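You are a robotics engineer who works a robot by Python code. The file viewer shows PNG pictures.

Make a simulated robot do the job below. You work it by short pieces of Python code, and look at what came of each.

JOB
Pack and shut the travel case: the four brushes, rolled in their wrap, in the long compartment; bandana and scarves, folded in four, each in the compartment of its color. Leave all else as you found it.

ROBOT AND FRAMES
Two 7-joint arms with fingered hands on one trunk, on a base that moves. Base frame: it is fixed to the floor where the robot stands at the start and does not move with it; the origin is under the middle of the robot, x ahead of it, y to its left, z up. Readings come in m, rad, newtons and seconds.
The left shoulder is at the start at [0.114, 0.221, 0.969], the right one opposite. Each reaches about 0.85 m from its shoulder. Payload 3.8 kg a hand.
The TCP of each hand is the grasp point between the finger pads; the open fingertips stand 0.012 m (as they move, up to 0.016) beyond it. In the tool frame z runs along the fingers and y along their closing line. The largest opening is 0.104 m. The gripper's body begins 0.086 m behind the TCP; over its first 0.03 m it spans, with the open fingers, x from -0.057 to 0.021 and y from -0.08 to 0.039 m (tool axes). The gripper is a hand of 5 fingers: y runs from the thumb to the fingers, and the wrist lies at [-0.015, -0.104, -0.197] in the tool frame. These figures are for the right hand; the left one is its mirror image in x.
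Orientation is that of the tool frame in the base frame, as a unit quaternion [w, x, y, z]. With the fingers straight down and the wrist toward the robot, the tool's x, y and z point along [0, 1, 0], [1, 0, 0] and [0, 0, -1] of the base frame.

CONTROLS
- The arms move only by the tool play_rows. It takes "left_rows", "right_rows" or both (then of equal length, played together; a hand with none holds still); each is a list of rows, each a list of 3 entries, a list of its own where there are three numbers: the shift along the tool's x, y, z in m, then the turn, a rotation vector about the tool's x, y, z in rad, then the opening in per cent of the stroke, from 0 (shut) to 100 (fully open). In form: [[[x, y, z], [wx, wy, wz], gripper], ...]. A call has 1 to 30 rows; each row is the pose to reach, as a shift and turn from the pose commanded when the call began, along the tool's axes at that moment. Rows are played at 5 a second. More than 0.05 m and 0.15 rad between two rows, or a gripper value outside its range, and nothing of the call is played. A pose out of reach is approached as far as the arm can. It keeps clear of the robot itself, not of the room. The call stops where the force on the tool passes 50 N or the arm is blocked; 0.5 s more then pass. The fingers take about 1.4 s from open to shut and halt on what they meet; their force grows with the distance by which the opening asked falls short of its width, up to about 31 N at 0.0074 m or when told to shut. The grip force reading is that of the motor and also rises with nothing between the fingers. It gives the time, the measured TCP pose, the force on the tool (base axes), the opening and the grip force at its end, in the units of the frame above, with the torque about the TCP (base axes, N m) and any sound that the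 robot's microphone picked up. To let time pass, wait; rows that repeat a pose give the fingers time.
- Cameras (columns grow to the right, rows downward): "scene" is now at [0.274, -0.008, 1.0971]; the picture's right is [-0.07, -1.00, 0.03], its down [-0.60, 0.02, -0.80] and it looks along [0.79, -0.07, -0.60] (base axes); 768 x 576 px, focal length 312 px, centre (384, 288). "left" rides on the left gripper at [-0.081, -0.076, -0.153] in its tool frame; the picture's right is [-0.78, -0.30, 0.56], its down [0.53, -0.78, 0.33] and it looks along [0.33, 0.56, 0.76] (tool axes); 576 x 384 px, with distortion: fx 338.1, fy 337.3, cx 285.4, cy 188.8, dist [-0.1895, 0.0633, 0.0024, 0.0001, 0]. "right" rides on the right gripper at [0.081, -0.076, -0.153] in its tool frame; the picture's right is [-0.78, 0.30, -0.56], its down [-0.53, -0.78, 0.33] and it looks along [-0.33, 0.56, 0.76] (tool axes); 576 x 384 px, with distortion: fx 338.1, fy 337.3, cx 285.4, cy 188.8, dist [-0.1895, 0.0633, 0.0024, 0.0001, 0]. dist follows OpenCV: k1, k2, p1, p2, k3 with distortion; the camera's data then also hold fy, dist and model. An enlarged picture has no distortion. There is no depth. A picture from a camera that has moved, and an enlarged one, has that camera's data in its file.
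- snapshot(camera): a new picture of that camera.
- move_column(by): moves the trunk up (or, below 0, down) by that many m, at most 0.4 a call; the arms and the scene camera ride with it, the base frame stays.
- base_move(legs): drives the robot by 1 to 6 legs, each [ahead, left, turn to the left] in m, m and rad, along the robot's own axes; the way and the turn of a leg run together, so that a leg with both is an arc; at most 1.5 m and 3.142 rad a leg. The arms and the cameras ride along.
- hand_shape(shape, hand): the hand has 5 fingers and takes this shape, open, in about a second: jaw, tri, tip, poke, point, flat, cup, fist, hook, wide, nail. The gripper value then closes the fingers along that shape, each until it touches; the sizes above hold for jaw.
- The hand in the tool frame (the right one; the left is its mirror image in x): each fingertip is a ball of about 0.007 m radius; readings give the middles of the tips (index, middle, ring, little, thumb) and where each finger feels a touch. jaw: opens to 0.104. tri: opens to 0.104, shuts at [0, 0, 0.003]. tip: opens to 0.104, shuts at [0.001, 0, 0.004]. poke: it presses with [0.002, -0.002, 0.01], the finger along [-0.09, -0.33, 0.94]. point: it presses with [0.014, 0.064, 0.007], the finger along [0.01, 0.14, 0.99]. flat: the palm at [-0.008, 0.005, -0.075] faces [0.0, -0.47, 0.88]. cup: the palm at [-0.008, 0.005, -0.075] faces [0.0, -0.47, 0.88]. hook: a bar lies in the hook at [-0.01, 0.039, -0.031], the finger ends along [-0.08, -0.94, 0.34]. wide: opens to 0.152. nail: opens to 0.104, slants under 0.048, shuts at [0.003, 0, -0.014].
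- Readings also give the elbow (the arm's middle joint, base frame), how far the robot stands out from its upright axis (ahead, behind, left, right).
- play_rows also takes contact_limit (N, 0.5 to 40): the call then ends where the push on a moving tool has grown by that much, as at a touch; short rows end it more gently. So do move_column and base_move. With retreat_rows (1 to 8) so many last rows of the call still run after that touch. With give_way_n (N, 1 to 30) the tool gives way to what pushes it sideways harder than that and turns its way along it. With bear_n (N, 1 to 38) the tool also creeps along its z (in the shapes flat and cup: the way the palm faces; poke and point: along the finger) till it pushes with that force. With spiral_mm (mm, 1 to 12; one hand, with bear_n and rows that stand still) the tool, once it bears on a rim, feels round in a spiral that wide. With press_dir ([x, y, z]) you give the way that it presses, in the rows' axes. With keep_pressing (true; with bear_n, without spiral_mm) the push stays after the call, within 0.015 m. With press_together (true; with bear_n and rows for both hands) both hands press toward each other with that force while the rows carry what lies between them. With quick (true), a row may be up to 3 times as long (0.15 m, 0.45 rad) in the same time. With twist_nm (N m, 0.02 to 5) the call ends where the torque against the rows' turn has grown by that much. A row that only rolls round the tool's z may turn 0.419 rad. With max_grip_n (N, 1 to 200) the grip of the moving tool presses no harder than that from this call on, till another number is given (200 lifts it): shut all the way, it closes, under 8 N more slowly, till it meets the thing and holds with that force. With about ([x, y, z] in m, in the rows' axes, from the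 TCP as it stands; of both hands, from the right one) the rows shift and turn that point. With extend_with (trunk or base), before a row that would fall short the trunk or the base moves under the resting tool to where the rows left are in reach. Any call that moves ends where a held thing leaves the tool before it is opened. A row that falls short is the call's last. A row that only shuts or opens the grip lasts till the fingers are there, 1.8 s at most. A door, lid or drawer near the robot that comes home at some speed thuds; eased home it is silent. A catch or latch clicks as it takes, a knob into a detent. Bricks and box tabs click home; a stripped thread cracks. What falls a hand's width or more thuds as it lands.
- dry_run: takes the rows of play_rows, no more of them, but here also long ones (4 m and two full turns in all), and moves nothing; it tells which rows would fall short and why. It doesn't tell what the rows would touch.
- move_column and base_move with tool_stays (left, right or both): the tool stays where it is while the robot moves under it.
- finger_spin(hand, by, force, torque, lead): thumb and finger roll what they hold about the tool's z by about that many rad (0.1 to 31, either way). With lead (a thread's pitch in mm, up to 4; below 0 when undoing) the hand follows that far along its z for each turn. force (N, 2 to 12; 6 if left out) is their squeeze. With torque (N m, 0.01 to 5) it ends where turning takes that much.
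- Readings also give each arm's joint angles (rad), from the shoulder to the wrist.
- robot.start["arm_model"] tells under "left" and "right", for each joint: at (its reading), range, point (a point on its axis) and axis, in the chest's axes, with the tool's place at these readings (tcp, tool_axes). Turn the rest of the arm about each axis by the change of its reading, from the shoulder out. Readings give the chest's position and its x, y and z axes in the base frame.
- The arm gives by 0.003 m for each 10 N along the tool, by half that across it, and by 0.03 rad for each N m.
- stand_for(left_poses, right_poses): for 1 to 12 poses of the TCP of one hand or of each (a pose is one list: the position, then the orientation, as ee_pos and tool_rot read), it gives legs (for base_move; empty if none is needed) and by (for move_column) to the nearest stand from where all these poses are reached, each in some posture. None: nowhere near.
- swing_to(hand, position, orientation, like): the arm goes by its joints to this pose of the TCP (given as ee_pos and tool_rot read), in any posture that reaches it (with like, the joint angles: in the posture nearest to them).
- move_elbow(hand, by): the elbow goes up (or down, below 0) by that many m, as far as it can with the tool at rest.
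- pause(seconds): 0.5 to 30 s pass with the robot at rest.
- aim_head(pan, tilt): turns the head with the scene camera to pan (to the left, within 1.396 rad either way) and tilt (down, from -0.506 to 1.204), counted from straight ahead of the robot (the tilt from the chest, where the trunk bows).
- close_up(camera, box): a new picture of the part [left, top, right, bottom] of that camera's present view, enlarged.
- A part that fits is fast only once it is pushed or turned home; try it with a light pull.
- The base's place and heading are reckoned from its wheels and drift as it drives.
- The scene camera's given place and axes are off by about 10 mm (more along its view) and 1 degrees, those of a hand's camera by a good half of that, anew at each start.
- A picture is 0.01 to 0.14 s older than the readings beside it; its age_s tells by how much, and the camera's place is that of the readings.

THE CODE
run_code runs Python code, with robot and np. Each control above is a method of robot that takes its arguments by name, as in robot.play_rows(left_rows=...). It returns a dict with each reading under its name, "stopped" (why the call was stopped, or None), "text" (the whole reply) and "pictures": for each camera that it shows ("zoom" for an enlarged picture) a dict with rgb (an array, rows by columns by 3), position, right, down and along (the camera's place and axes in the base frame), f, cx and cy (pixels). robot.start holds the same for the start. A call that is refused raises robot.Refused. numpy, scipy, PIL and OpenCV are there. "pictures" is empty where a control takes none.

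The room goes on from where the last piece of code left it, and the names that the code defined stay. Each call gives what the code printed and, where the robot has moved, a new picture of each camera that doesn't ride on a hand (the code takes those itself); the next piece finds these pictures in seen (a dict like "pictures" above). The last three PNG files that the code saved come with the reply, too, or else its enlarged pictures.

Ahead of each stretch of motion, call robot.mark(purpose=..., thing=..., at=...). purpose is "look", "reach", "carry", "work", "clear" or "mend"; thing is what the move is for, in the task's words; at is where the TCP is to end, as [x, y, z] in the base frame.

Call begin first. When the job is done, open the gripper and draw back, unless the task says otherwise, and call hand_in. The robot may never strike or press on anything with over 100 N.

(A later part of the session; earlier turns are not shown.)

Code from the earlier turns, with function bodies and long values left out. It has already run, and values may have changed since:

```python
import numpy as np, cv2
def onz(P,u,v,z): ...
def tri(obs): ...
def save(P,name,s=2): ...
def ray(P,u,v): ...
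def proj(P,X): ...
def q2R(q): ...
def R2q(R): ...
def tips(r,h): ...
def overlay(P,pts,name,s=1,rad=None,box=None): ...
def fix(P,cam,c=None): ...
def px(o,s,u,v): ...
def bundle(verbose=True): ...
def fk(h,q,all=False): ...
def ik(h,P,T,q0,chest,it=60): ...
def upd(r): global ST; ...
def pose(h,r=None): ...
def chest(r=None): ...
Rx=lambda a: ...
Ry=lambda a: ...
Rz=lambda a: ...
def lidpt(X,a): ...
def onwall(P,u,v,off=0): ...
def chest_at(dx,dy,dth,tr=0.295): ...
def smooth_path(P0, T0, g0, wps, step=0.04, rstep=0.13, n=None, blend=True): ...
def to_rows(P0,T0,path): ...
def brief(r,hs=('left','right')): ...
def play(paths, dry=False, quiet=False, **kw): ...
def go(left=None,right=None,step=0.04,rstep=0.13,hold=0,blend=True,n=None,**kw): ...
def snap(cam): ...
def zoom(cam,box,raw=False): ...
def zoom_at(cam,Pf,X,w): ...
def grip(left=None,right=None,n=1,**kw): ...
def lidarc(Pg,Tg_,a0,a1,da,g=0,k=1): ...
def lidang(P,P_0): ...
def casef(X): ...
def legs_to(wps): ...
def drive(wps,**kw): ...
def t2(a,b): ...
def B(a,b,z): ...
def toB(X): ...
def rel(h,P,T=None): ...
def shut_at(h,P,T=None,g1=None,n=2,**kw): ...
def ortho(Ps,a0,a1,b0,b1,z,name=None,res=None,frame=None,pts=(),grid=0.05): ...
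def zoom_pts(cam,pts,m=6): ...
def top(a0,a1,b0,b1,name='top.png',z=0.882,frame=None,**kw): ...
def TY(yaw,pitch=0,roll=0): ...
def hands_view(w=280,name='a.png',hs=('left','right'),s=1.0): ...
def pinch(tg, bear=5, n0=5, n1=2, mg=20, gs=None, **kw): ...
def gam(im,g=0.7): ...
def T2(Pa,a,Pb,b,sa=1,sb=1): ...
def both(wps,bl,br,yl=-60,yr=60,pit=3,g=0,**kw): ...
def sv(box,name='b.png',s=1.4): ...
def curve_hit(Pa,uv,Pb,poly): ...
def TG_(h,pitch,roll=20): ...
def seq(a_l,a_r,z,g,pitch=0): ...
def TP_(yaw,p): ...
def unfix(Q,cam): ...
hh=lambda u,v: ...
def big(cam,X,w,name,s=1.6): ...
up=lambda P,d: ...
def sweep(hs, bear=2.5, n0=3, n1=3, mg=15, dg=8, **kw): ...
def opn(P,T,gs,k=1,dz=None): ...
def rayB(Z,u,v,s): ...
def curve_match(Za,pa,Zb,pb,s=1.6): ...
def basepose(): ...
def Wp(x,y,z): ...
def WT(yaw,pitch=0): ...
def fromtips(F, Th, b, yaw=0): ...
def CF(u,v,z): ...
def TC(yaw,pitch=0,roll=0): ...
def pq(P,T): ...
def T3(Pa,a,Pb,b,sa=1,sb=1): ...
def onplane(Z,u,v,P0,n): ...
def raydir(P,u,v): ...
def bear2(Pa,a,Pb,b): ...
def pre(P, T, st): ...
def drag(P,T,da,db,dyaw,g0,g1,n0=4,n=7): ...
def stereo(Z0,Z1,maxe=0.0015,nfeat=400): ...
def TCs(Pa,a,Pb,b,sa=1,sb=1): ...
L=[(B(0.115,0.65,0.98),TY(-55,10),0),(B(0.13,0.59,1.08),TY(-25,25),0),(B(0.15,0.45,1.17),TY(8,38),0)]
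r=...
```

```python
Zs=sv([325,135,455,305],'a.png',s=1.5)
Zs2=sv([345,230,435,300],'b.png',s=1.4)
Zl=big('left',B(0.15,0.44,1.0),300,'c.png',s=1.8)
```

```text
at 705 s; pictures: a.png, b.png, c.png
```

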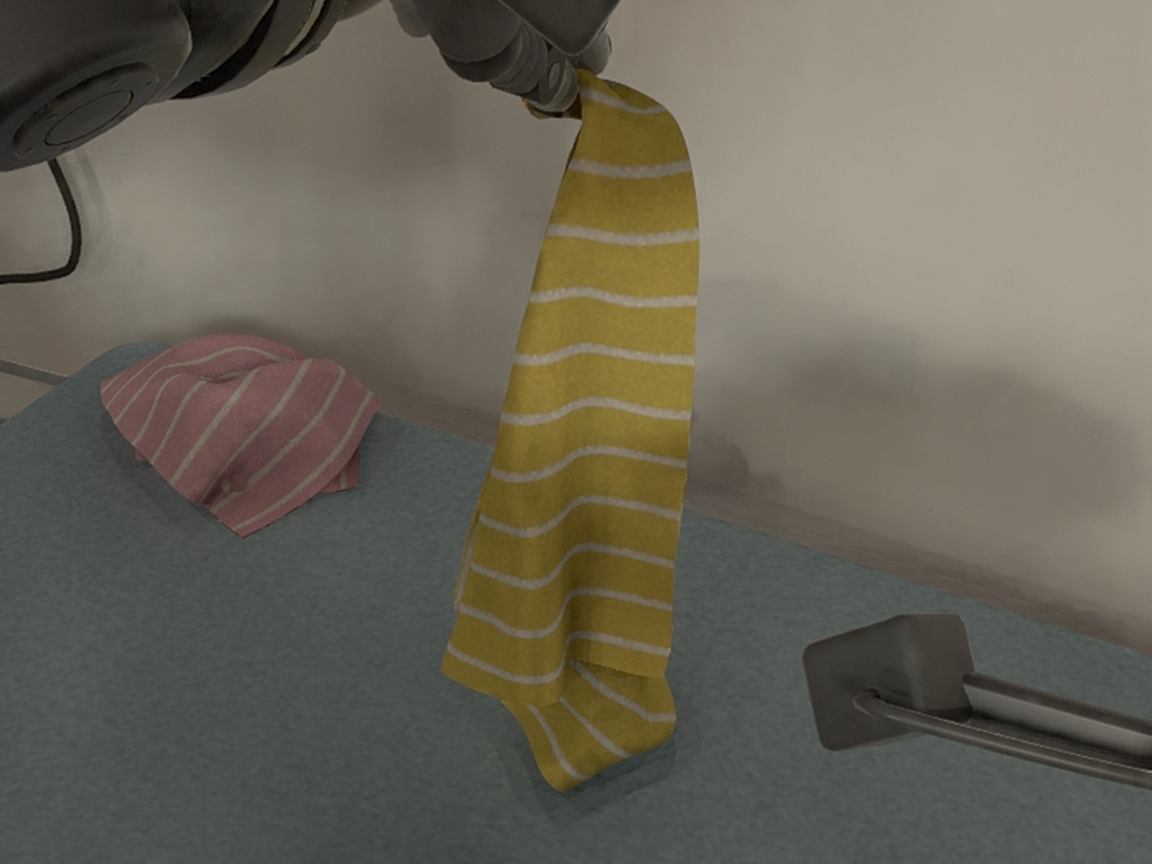

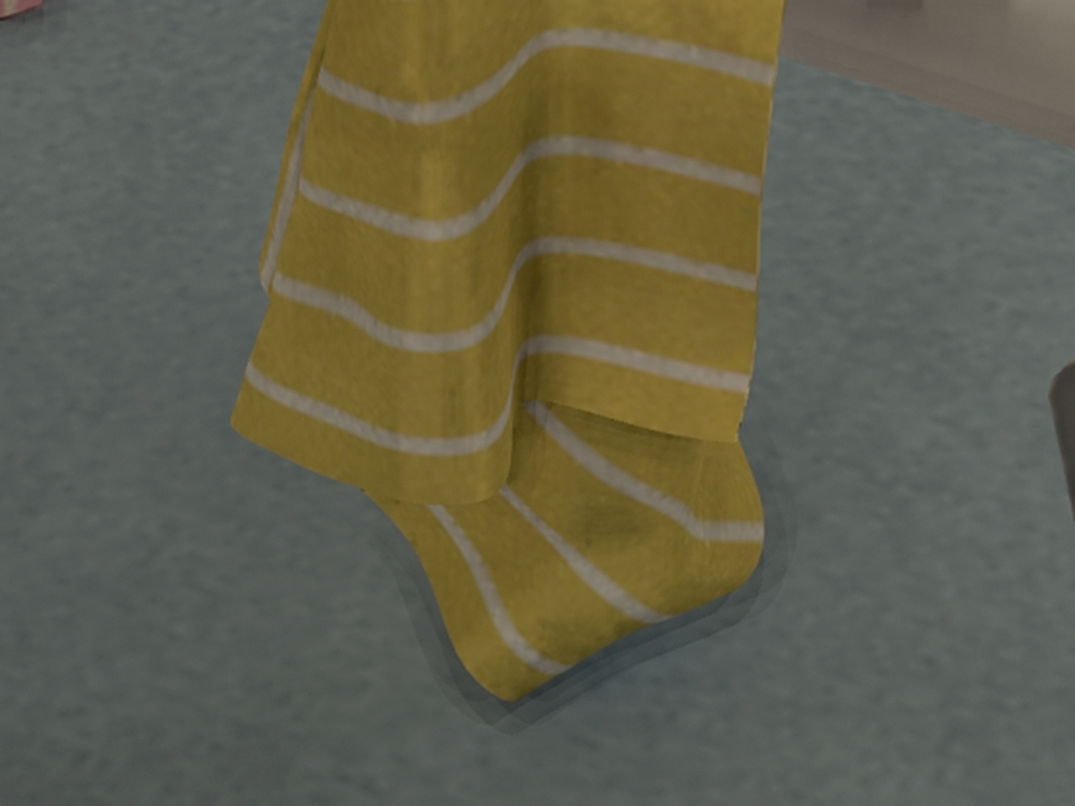

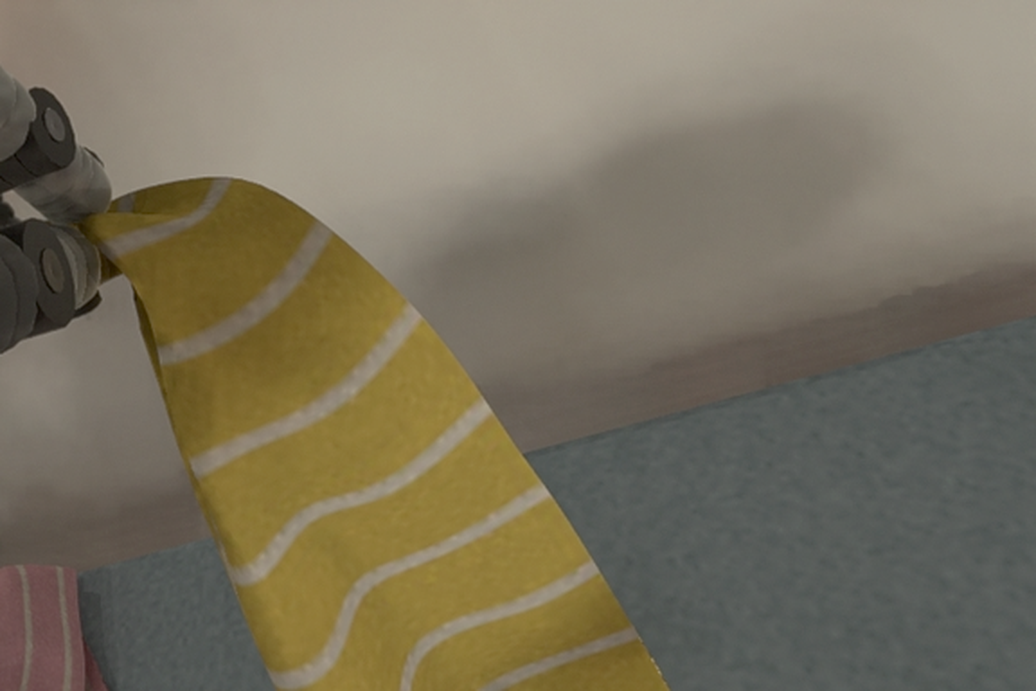

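```python
for k,(a,b) in {'s4':((664,108),(228,178)),'s5':((690,165),(326,226)),'s6':((699,234),(417,310)),'s7':((697,301),(487,405)),'s8':((694,361),(545,490)),'s9':((691,416),(596,568)),'s10':((686,465),(636,633))}.items(): print(k,T2(Zs,a,Zl,b,1.5,1.8))
for z in (0.97,0.96,0.95,0.94,0.93): print(z,np.round(toB(onz(Zs2,738/1.4,442/1.4,z)),3),np.round(toB(onz(Zs2,232/1.4,428/1.4,z)),3))
print(np.round(toB(onz(Zs2,510/1.4,700/1.4,0.885)),3),np.round(toB(onz(Zs2,762/1.4,545/1.4,0.885)),3))
```

```text
s4 (array([0.1634, 0.4198, 1.1553]), [array([ 1.9, -1.2]), array([-1.1,  2.8])])
s5 (array([0.1584, 0.4077, 1.1423]), [array([ 1.7, -1. ]), array([-1.1,  2.6])])
s6 (array([0.1522, 0.4004, 1.1246]), [array([ 1.7, -0.8]), array([-1.2,  2.5])])
s7 (array([0.1478, 0.3978, 1.1047]), [array([ 1.5, -0.5]), array([-1.2,  2. ])])
s8 (array([0.1455, 0.3965, 1.085 ]), [array([ 1.3, -0.4]), array([-1.2,  1.7])])
s9 (array([0.1439, 0.3958, 1.0655]), [array([ 1. , -0.3]), array([-1. ,  1.3])])
s10 (array([0.1439, 0.3963, 1.0462]), [array([ 1.5, -0.3]), array([-1.4,  1.9])])
0.97 [0.121 0.39  0.97 ] [0.083 0.462 0.97 ]
0.96 [0.131 0.395 0.96 ] [0.092 0.469 0.96 ]
0.95 [0.141 0.399 0.95 ] [0.101 0.475 0.95 ]
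0.94 [0.151 0.404 0.94 ] [0.11  0.482 0.94 ]
0.93 [0.161 0.409 0.93 ] [0.119 0.489 0.93 ]
[0.123 0.434 0.885] [0.182 0.413 0.885]
at 705 s; pictures: none, as the robot has not moved
```

```python
print(np.round(toB(onz(Zs2,548/1.4,402/1.4,0.954)),3),np.round(toB(onz(Zs2,460/1.4,503/1.4,0.954)),3))
robot.mark(purpose='reach',thing='yellow scarf',at=[float(v) for v in B(0.138,0.414,0.975)])
Tg=TY(0,0,70)
Rr=[(B(0.135,0.35,0.998),Tg,34)]
r=go(right=Rr+[(B(0.138,0.414,0.975),Tg,34)],dry=True)
if 'every row' in r['text']:
    r=go(right=Rr,step=0.035)
    Zr=big('right',B(0.14,0.41,0.97),400,'a.png',s=1.8)
    Zs=sv([345,210,485,310],'b.png',s=1.4)
```

```text
[0.13  0.43  0.954] [0.101 0.43  0.954]
every row is in reach
right fingertips at the last pose, as now bent (base frame): [[0.778, 1.101, 0.979], [0.778, 1.095, 0.963], [0.779, 1.086, 0.948], [0.782, 1.069, 0.939], [0.711, 1.092, 0.974]]
t 707.6 stopped: None 
  right [0.7465, 1.0263, 0.9971] F [0.4, -0.3, -0.4] w 0.0351 gf 0.0 q [0.293, 0.279, -0.552, 1.95, 0.288, -0.677, 1.445] el [0.4933, 0.566, 0.9496] []
  NOTE: right joints allow a turn about the tool's z of: [2.443, -5.934]
at 708 s; pictures: scene, a.png, b.png
```

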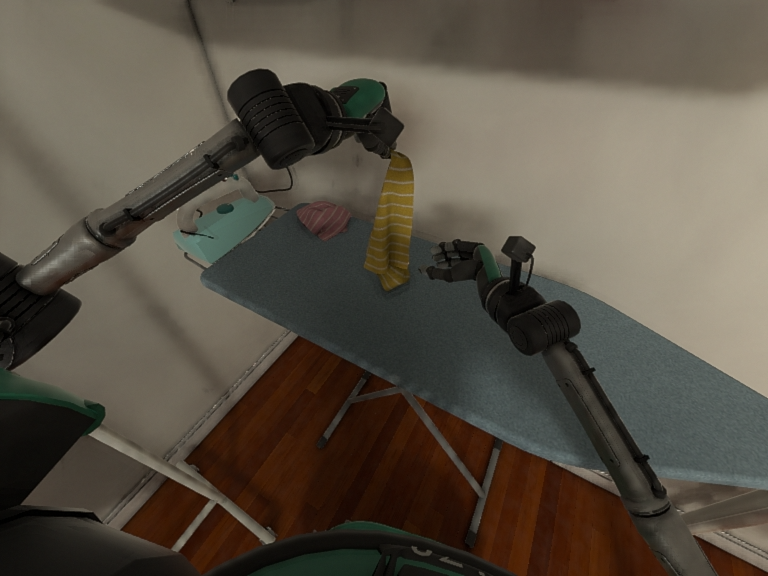

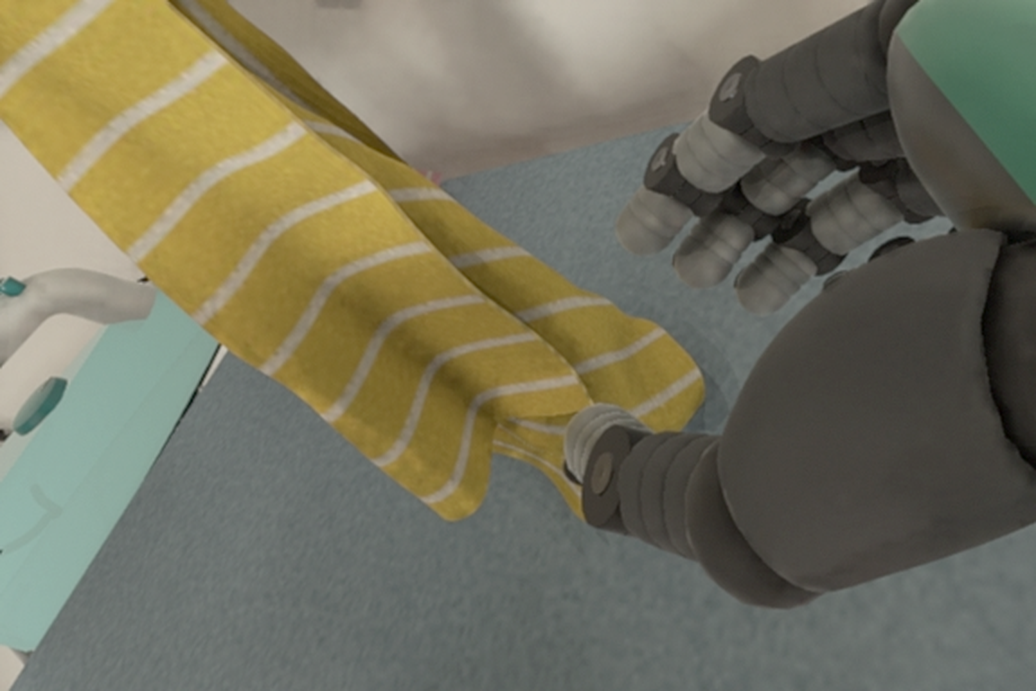

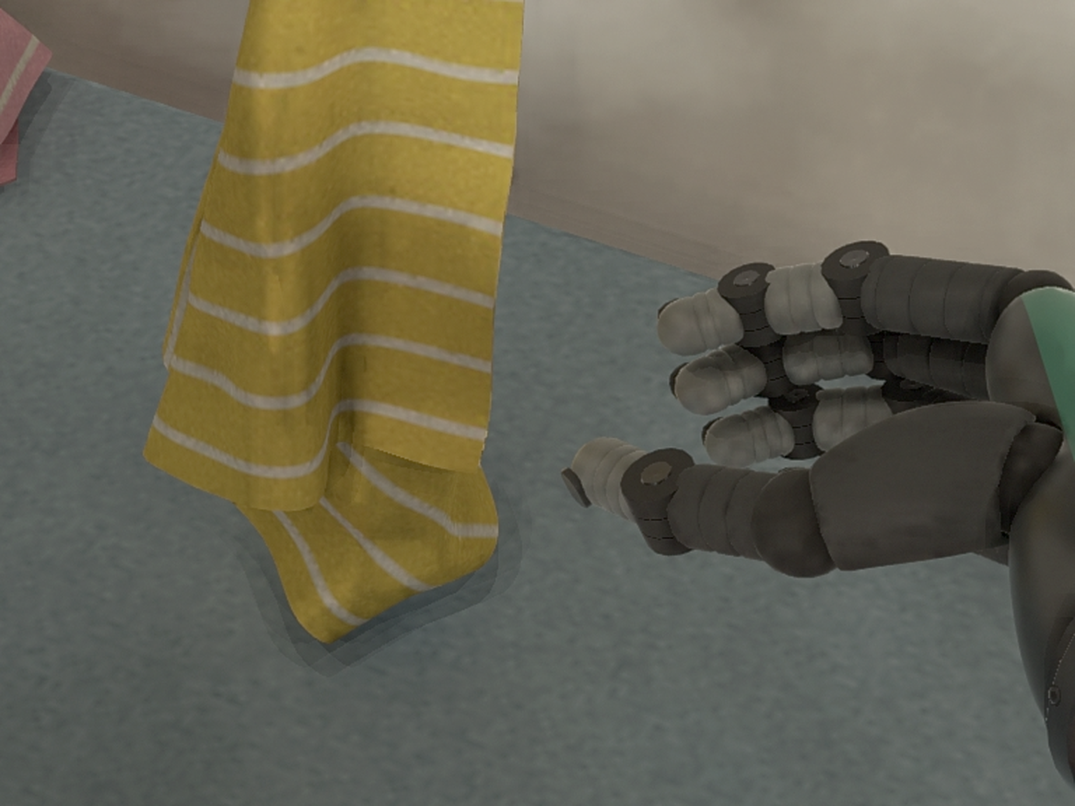

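```python
for k,(a,b) in {'s14':((486,436),(577,379)),'s13':((491,369),(537,338)),'s12':((494,303),(487,299)),'s11':((501,230),(433,247)),'s10':((513,152),(375,186)),'s14in':((340,408),(478,400)),'back':((496,531),(700,373)),'back2':((345,448),(512,420))}.items(): print(k,T2(Zs,a,Zr,b,1.4,1.8))
# back layer: rays through its stripes' ends
for uv in [(658,332),(608,302),(527,252),(450,196)]:
    print(uv,[np.round(toB(onz(Zr,uv[0]/1.8,uv[1]/1.8,z)),3).tolist() for z in (0.9,0.93,0.96,0.99)])
```

```text
s14 (array([0.1359, 0.3958, 0.9672]), [array([-0.1, -0.4]), array([0.2, 0.2])])
s13 (array([0.1386, 0.3967, 0.9857]), [array([0.1, 0.7]), array([-0.3, -0.4])])
s12 (array([0.1386, 0.3969, 1.0056]), [array([-0. ,  1.1]), array([-0.4, -0.7])])
s11 (array([0.1405, 0.397 , 1.0256]), [array([-0.1,  0.7]), array([-0.2, -0.5])])
s10 (array([0.1428, 0.3963, 1.0459]), [array([-0.2,  0.6]), array([-0.2, -0.5])])
s14in (array([0.1284, 0.433 , 0.9662]), [array([-0.1, -1.3]), array([0.5, 0.7])])
back (array([0.1736, 0.4091, 0.8968]), [array([0.3, 0.7]), array([-0.3, -0.3])])
back2 (array([0.1289, 0.4318, 0.9524]), [array([0. , 0.1]), array([-0., -0.])])
(658, 332) [[0.189, 0.431, 0.9], [0.172, 0.405, 0.93], [0.154, 0.379, 0.96], [0.137, 0.353, 0.99]]
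(608, 302) [[0.204, 0.463, 0.9], [0.184, 0.433, 0.93], [0.165, 0.402, 0.96], [0.146, 0.372, 0.99]]
(527, 252) [[0.235, 0.53, 0.9], [0.212, 0.49, 0.93], [0.188, 0.45, 0.96], [0.164, 0.41, 0.99]]
(450, 196) [[0.285, 0.624, 0.9], [0.254, 0.571, 0.93], [0.223, 0.517, 0.96], [0.193, 0.464, 0.99]]
at 708 s; pictures: none, as the robot has not moved
```

```python
Pg=B(0.134,0.411,0.976)
r=go(right=[(B(0.136,0.38,0.987),Tg,24),(Pg,Tg,24)],step=0.015)
Zr=big('right',B(0.14,0.41,0.97),330,'a0.png',s=1.5)
r=play({'right':[(Pg,Tg,g) for g in (14,6,0,0,0)]},max_grip_n=20)
r=grip(right=0,n=1,max_grip_n=20)
Zr=big('right',B(0.14,0.41,0.97),330,'a.png',s=1.5)
Zs=sv([345,210,485,310],'b.png',s=1.4)
```

```text
t 709.1 stopped: None 
  right [0.742, 1.0885, 0.9765] F [-0.6, -0.5, -0.5] w 0.0248 gf 0.1 q [0.438, 0.216, -0.735, 1.756, 0.091, -0.609, 1.679] el [0.5198, 0.5985, 0.9572] []
  NOTE: right joints allow a turn about the tool's z of: [2.618, -5.76]
t 712.1 stopped: None 
  right [0.7412, 1.0883, 0.9771] F [0.1, -0.1, -0.6] w 0.0016 gf 20.2 q [0.431, 0.218, -0.731, 1.763, 0.093, -0.606, 1.681] el [0.5165, 0.5977, 0.9569] []
  NOTE: right joints allow a turn about the tool's z of: [2.618, -5.76]
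t 712.7 stopped: None 
  right [0.7412, 1.0883, 0.977] F [0.1, 0.4, 0.4] w 0.0014 gf 20.4 q [0.431, 0.218, -0.731, 1.763, 0.093, -0.606, 1.681] el [0.5165, 0.5977, 0.9569] []
  NOTE: right joints allow a turn about the tool's z of: [2.618, -5.76]
at 713 s; pictures: scene, a0.png, a.png, b.png
```

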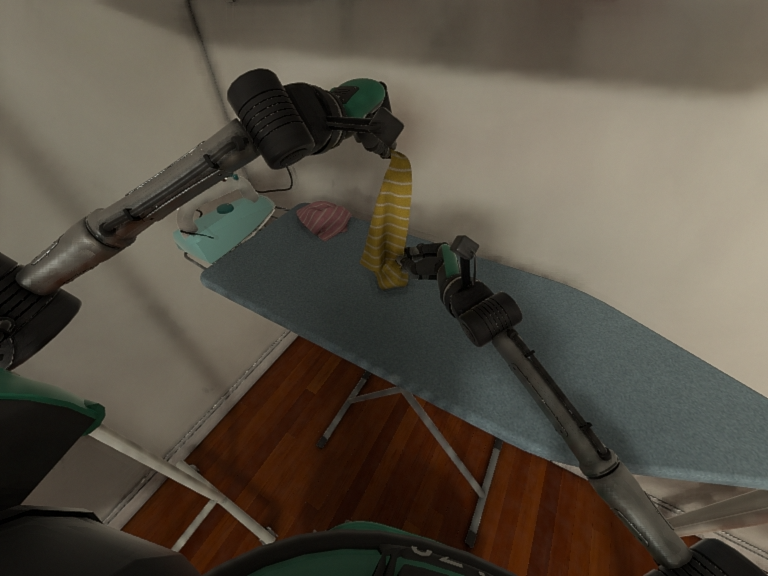

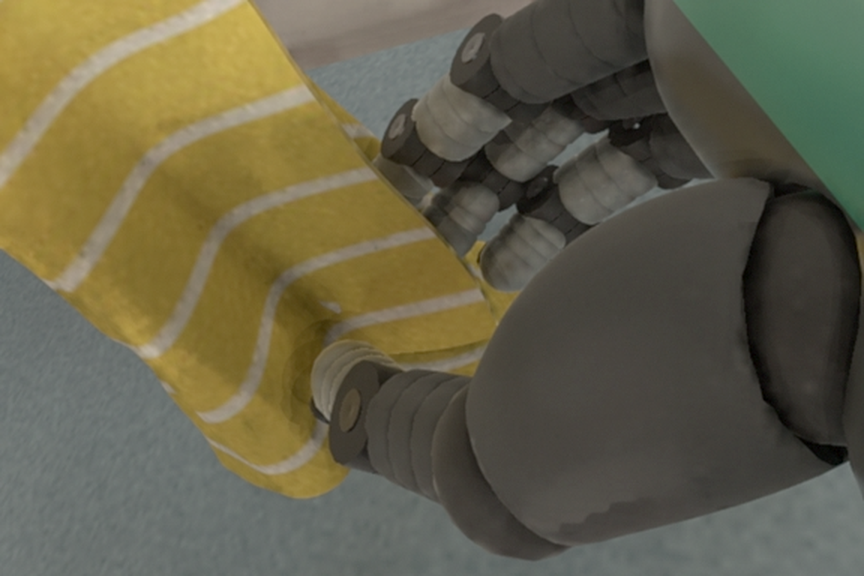

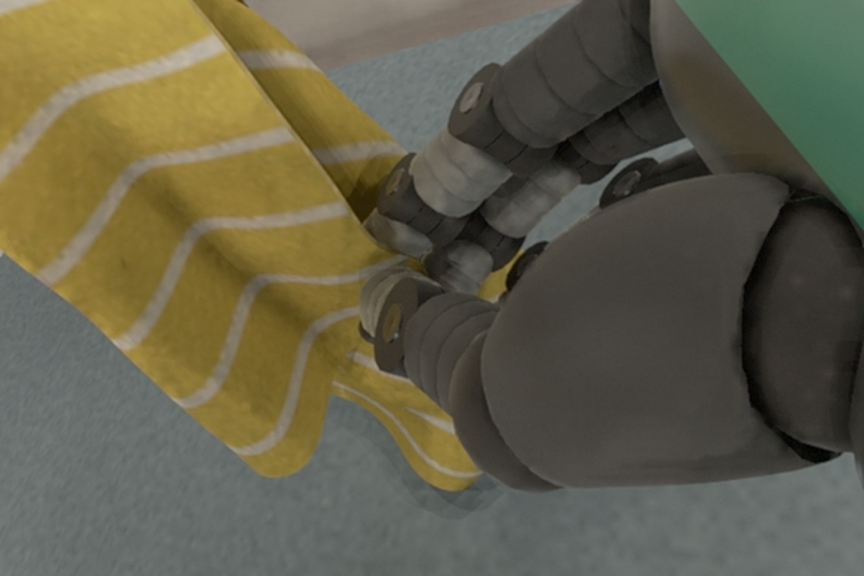

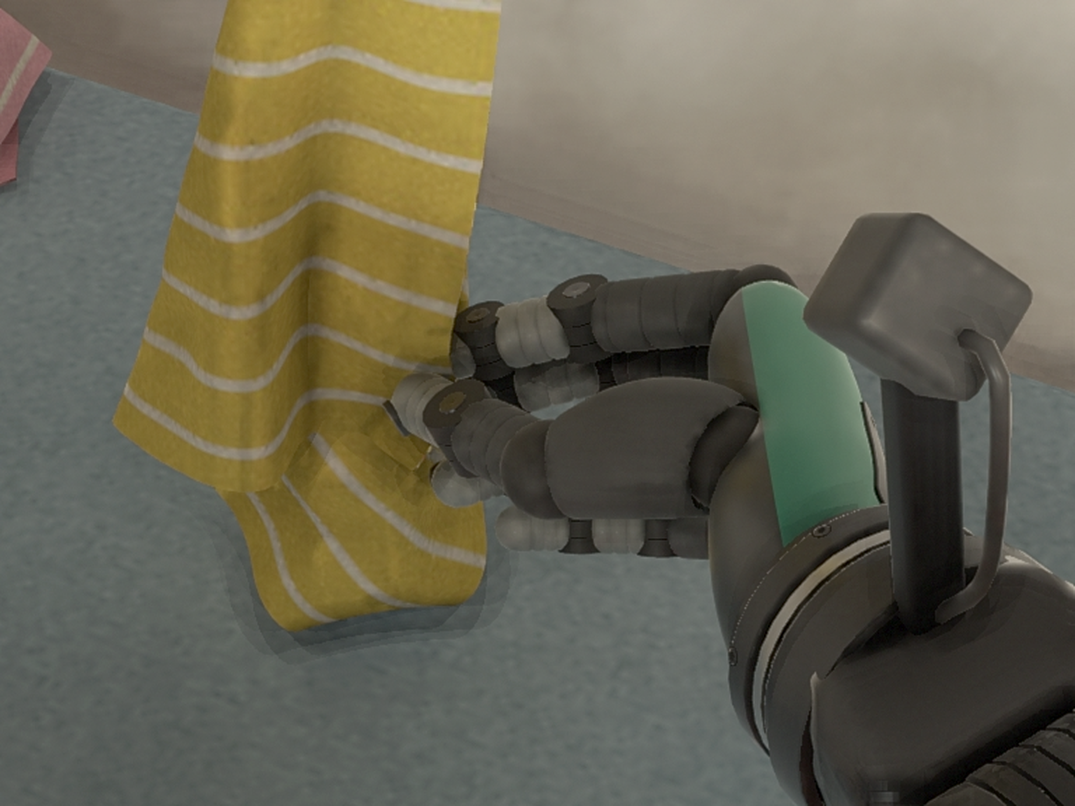

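```python
robot.mark(purpose='work',thing='yellow scarf',at=[float(v) for v in B(0.17,0.28,1.18)])
Lp=[];Rp=[];N=16
for i in range(1,N+1):
    t=i/N;s=t*t*(3-2*t)*0.5+t*0.5
    Pl=np.array([0.15+0.02*s,0.45+0.03*s,1.17+0.01*s]);th=np.radians(11.4+(90-11.4)*s);rad=0.197
    Pr=Pl+np.array([-0.016*(1-s),-rad*np.sin(th),-rad*np.cos(th)])
    Lp.append((B(*Pl),TY(8-23*s,38-3*s),0));Rp.append((B(*Pr),TY(15*s,35*s,70-65*s),0))
r=play({'left':Lp,'right':Rp},dry=True)
if 'every row' in r['text']:
    r=play({'left':Lp,'right':Rp},max_grip_n=20)
    Zs=sv([320,110,560,330],'b.png',s=1.4)
    hands_view(w=560,name='a.png')
```

```text
every row is in reach
left fingertips at the last pose, as now bent (base frame): [[0.776, 1.151, 1.177], [0.775, 1.169, 1.179], [0.774, 1.186, 1.184], [0.771, 1.2, 1.197], [0.767, 1.16, 1.172]]
right fingertips at the last pose, as now bent (base frame): [[0.795, 0.97, 1.181], [0.798, 0.955, 1.181], [0.799, 0.937, 1.182], [0.797, 0.923, 1.195], [0.786, 0.961, 1.178]]
t 717.1 stopped: None 
  left [0.7714, 1.1596, 1.1815] F [1.0, 0.6, 0.0] w 0.0 gf 19.9 q [1.161, 1.016, -0.808, 1.946, 0.977, -0.806, 0.307] el [0.2875, 1.2832, 1.161] []
  right [0.7879, 0.9644, 1.1791] F [-0.3, 0.5, 0.8] w 0.0014 gf 20.1 q [1.115, 0.29, -0.899, 2.044, -0.045, -1.756, 0.883] el [0.6487, 0.6293, 1.0928] []
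  NOTE: left joints allow a turn about the tool's z of: [3.142, -2.618] | right joints allow a turn about the tool's z of: [1.047, -4.189]
at 720 s; pictures: scene, b.png, a.png
```

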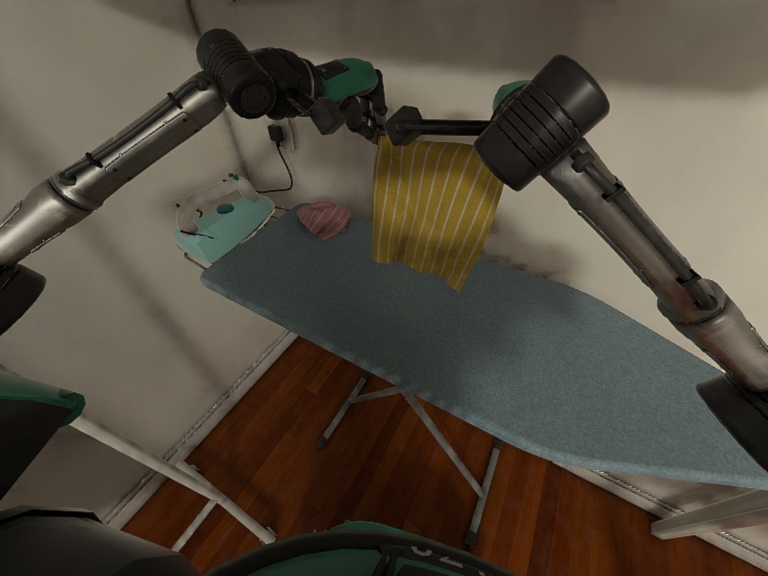

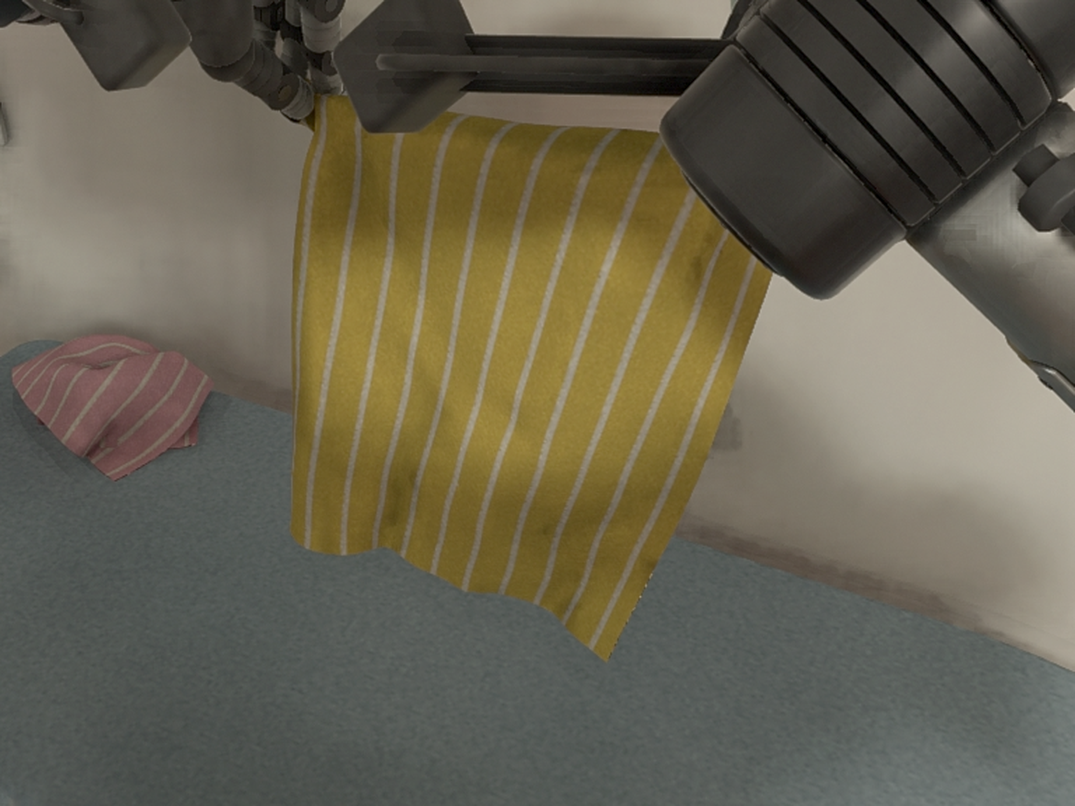

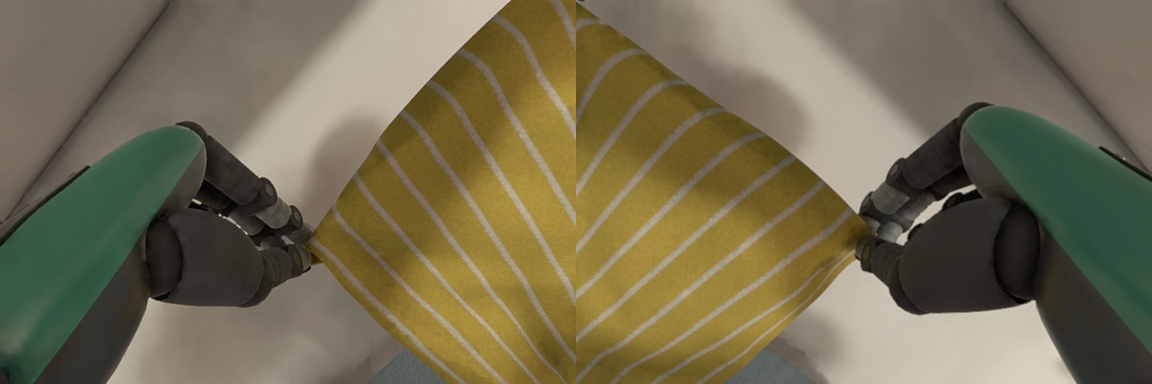

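```python
robot.mark(purpose='work',thing='yellow scarf',at=[float(v) for v in B(0.19,0.28,0.897)])
L=[(B(0.255,0.48,1.165),TY(18,32),0)];Rr=[(B(0.255,0.282,1.16),TY(26,32,5),0)]
r=go(left=L,right=Rr,step=0.02,rstep=0.1,dry=True)
if 'every row' in r['text']:
    r=go(left=L,right=Rr,step=0.02,rstep=0.1,max_grip_n=20)
    Zs=sv([340,110,560,310],'b.png',s=1.4)
    hands_view(w=560,name='a.png')
```

```text
every row is in reach
left fingertips at the last pose, as now bent (base frame): [[0.863, 1.16, 1.162], [0.854, 1.176, 1.158], [0.845, 1.191, 1.159], [0.835, 1.205, 1.167], [0.85, 1.162, 1.156]]
right fingertips at the last pose, as now bent (base frame): [[0.877, 0.975, 1.16], [0.884, 0.961, 1.163], [0.887, 0.944, 1.165], [0.888, 0.931, 1.179], [0.873, 0.964, 1.16]]
t 722.8 stopped: None 
  left [0.8533, 1.1652, 1.1627] F [-0.2, -0.5, -0.7] w 0.0 gf 20.3 q [1.225, 0.642, -0.852, 1.669, 0.482, -1.112, 0.915] el [0.3855, 1.2376, 1.1359] []
  right [0.8737, 0.9673, 1.1593] F [-0.3, 0.5, 0.8] w 0.0012 gf 19.8 q [1.141, 0.375, -0.826, 1.808, 0.178, -1.422, 0.675] el [0.6541, 0.6059, 1.1031] []
  NOTE: left joints allow a turn about the tool's z of: [2.094, -2.094] | right joints allow a turn about the tool's z of: [1.571, -2.793]
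at 726 s; pictures: scene, b.png, a.png
```

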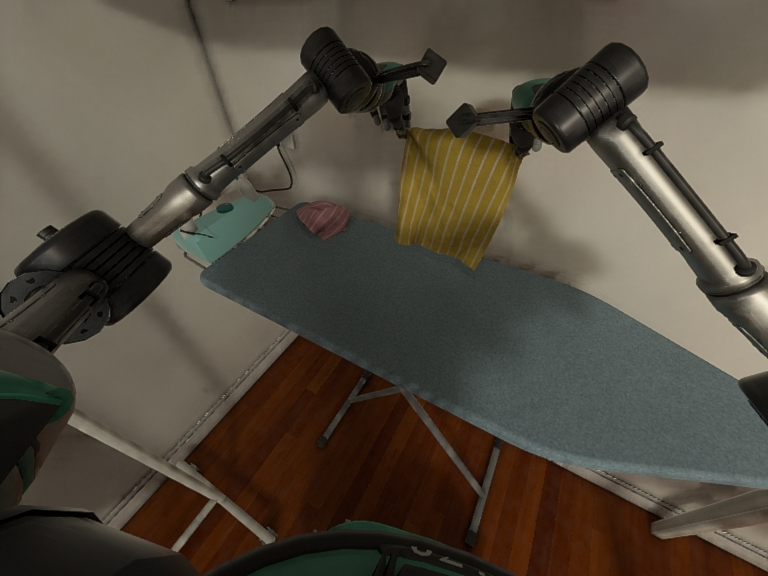

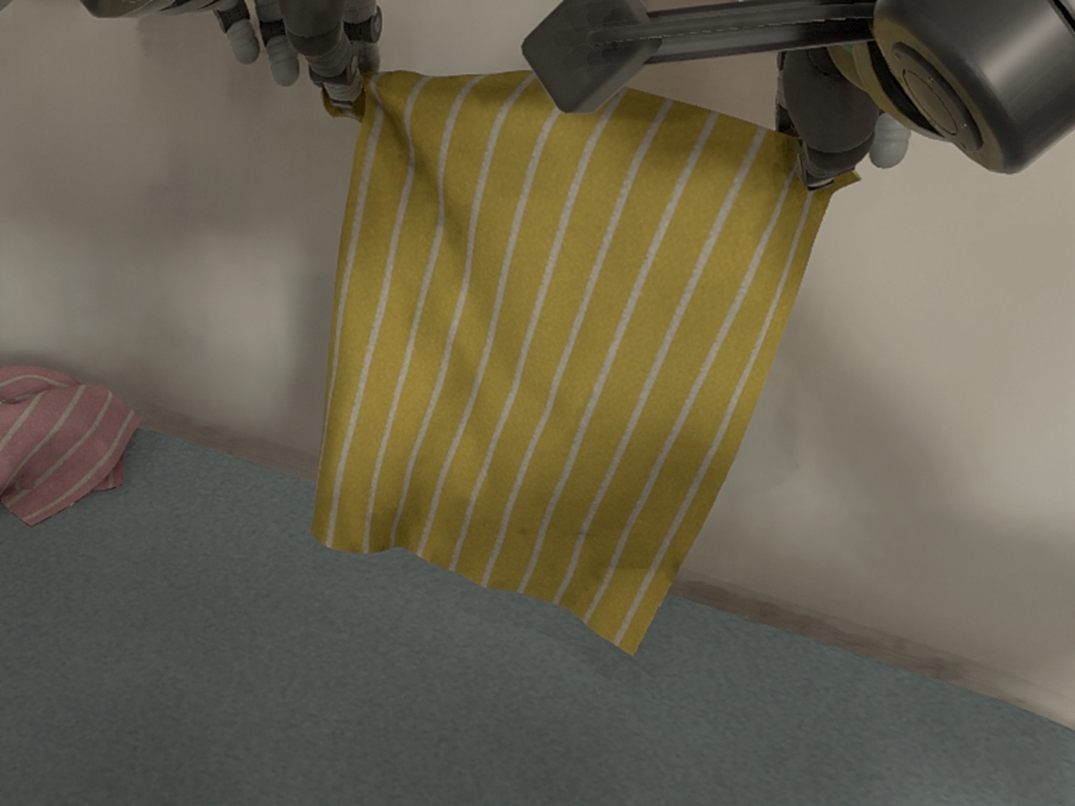

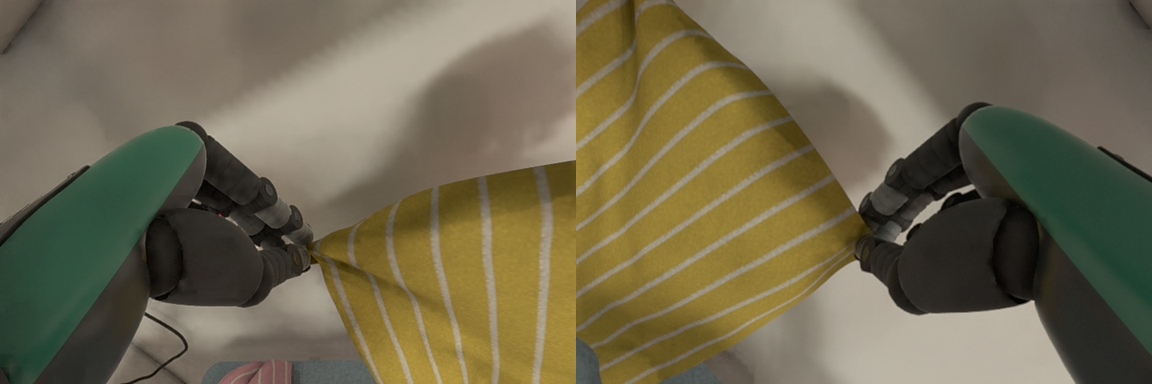

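```python
robot.mark(purpose='mend',thing='yellow scarf',at=[float(v) for v in B(0.17,0.39,0.98)])
Tl=TY(0,0,-70)
L=[(B(0.22,0.465,1.11),TY(8,25,-20),0),(B(0.19,0.43,1.06),TY(2,14,-42),0)]
Rr=[(B(0.18,0.32,1.205),TY(12,46,0),0)]
r=go(left=L,right=Rr,step=0.025,rstep=0.12,dry=True)
if 'every row' in r['text']:
    r=go(left=L,right=Rr,step=0.025,rstep=0.12,max_grip_n=20)
    P,T=pose('left')
    path=[(P,T,12),(P,T,24),(P,T,30)]+smooth_path(P,T,30,[(B(0.175,0.475,1.04),TY(0,5,-62),30),(B(0.165,0.48,1.02),Tl,30)],0.02,0.12)
    r=play({'left':path})
    Zs=sv([380,100,560,320],'b.png',s=1.4)
    Zl=big('left',B(0.17,0.37,1.0),450,'a.png',s=1.8)
```

```text
every row is in reach
left fingertips at the last pose, as now bent (base frame): [[0.802, 1.104, 1.062], [0.797, 1.117, 1.05], [0.793, 1.132, 1.042], [0.79, 1.151, 1.04], [0.79, 1.106, 1.056]]
right fingertips at the last pose, as now bent (base frame): [[0.799, 1.006, 1.207], [0.803, 0.992, 1.211], [0.802, 0.974, 1.211], [0.797, 0.961, 1.224], [0.793, 0.997, 1.206]]
t 727.9 stopped: None 
  left [0.7964, 1.113, 1.0606] F [0.4, 0.0, 0.2] w 0.0 gf 19.7 q [0.899, 0.773, -0.672, 1.646, 1.314, -0.852, 0.604] el [0.3188, 1.2464, 1.0843] []
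  right [0.794, 1.0013, 1.2072] F [-1.0, -0.7, 0.7] w 0.0011 gf 20.1 q [1.213, 0.187, -1.03, 1.904, -0.236, -1.724, 0.894] el [0.6504, 0.6643, 1.1113] []
  NOTE: left joints allow a turn about the tool's z of: [1.571, -2.443] | right joints allow a turn about the tool's z of: [1.047, -4.189]
t 731.5 stopped: None 
  left [0.7662, 1.1591, 1.0197] F [-0.3, 0.3, -0.8] w 0.0298 gf 0.0 q [0.813, 0.623, -0.459, 1.126, 1.972, -1.169, 0.045] el [0.3362, 1.222, 1.0571] []
  NOTE: left joints allow a turn about the tool's z of: [0.698, -1.745]
at 734 s; pictures: scene, b.png, a.png
```

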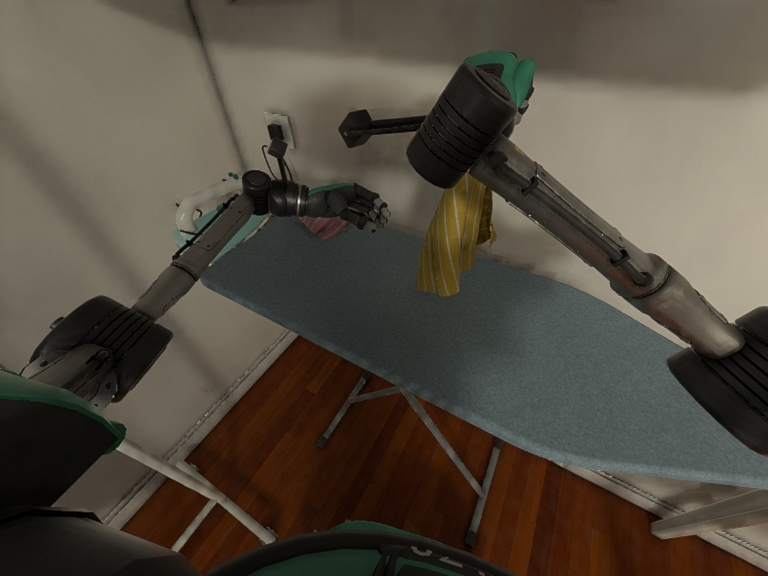

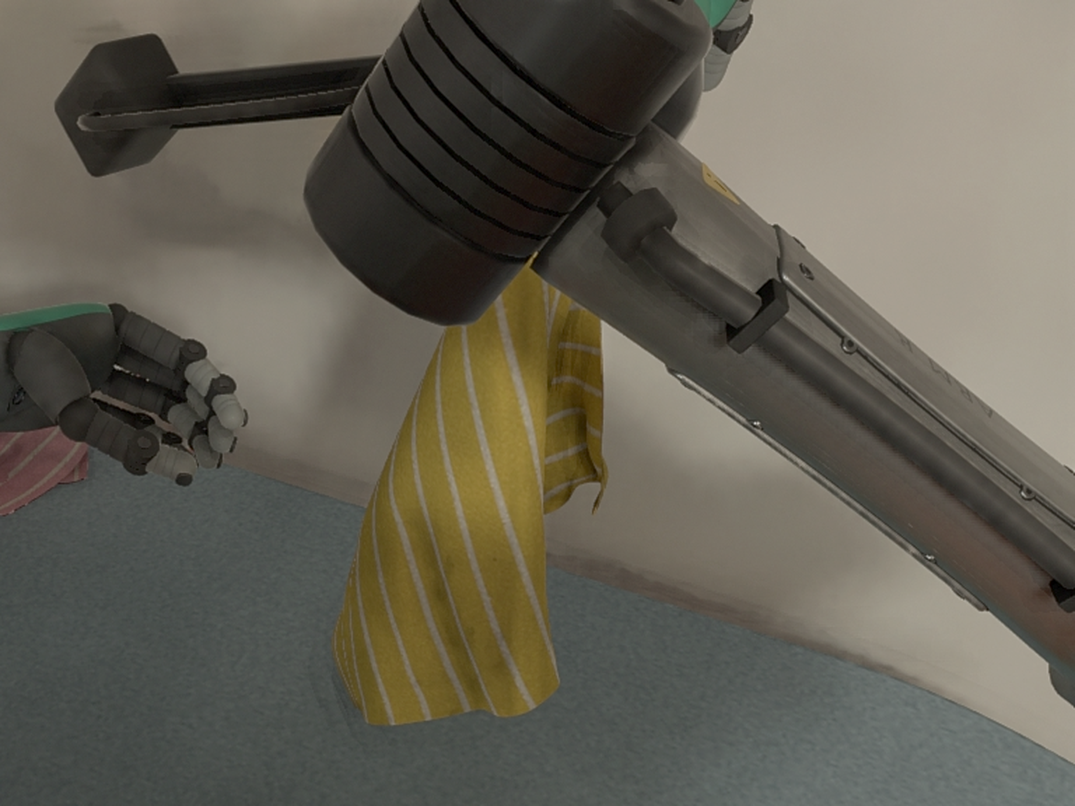

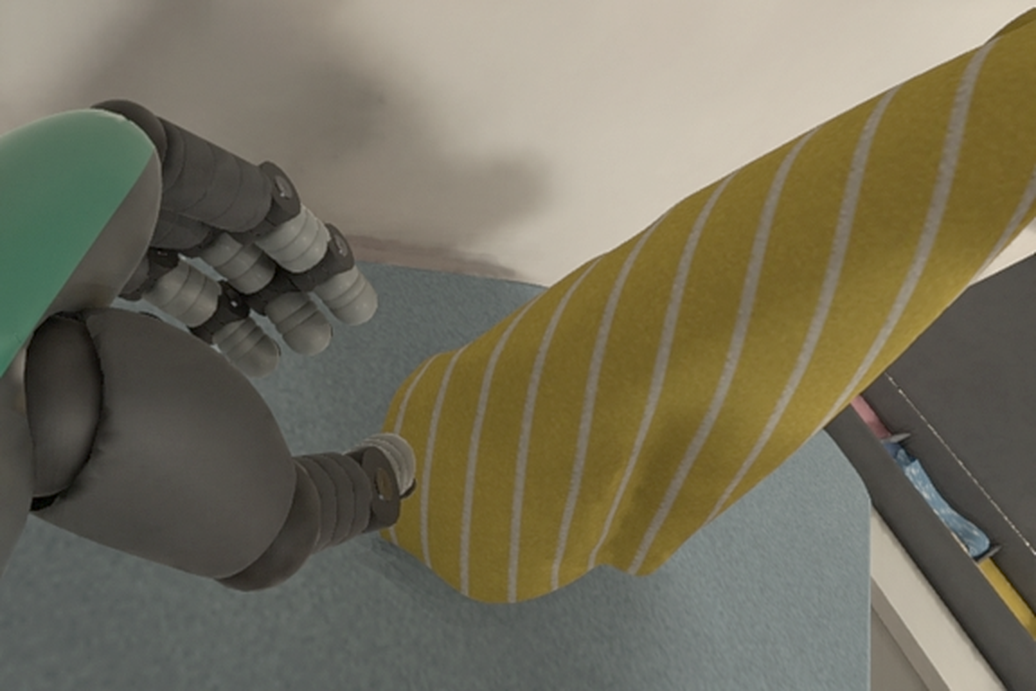

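```python
Zs=sv([410,165,530,305],'b.png',s=1.4)
Pr=snap('right');save(Pr,'a.png',1.8)
Pl=snap('left');save(Pl,'c.png',1.8)
```

```text
at 737 s; pictures: b.png, a.png, c.png
```

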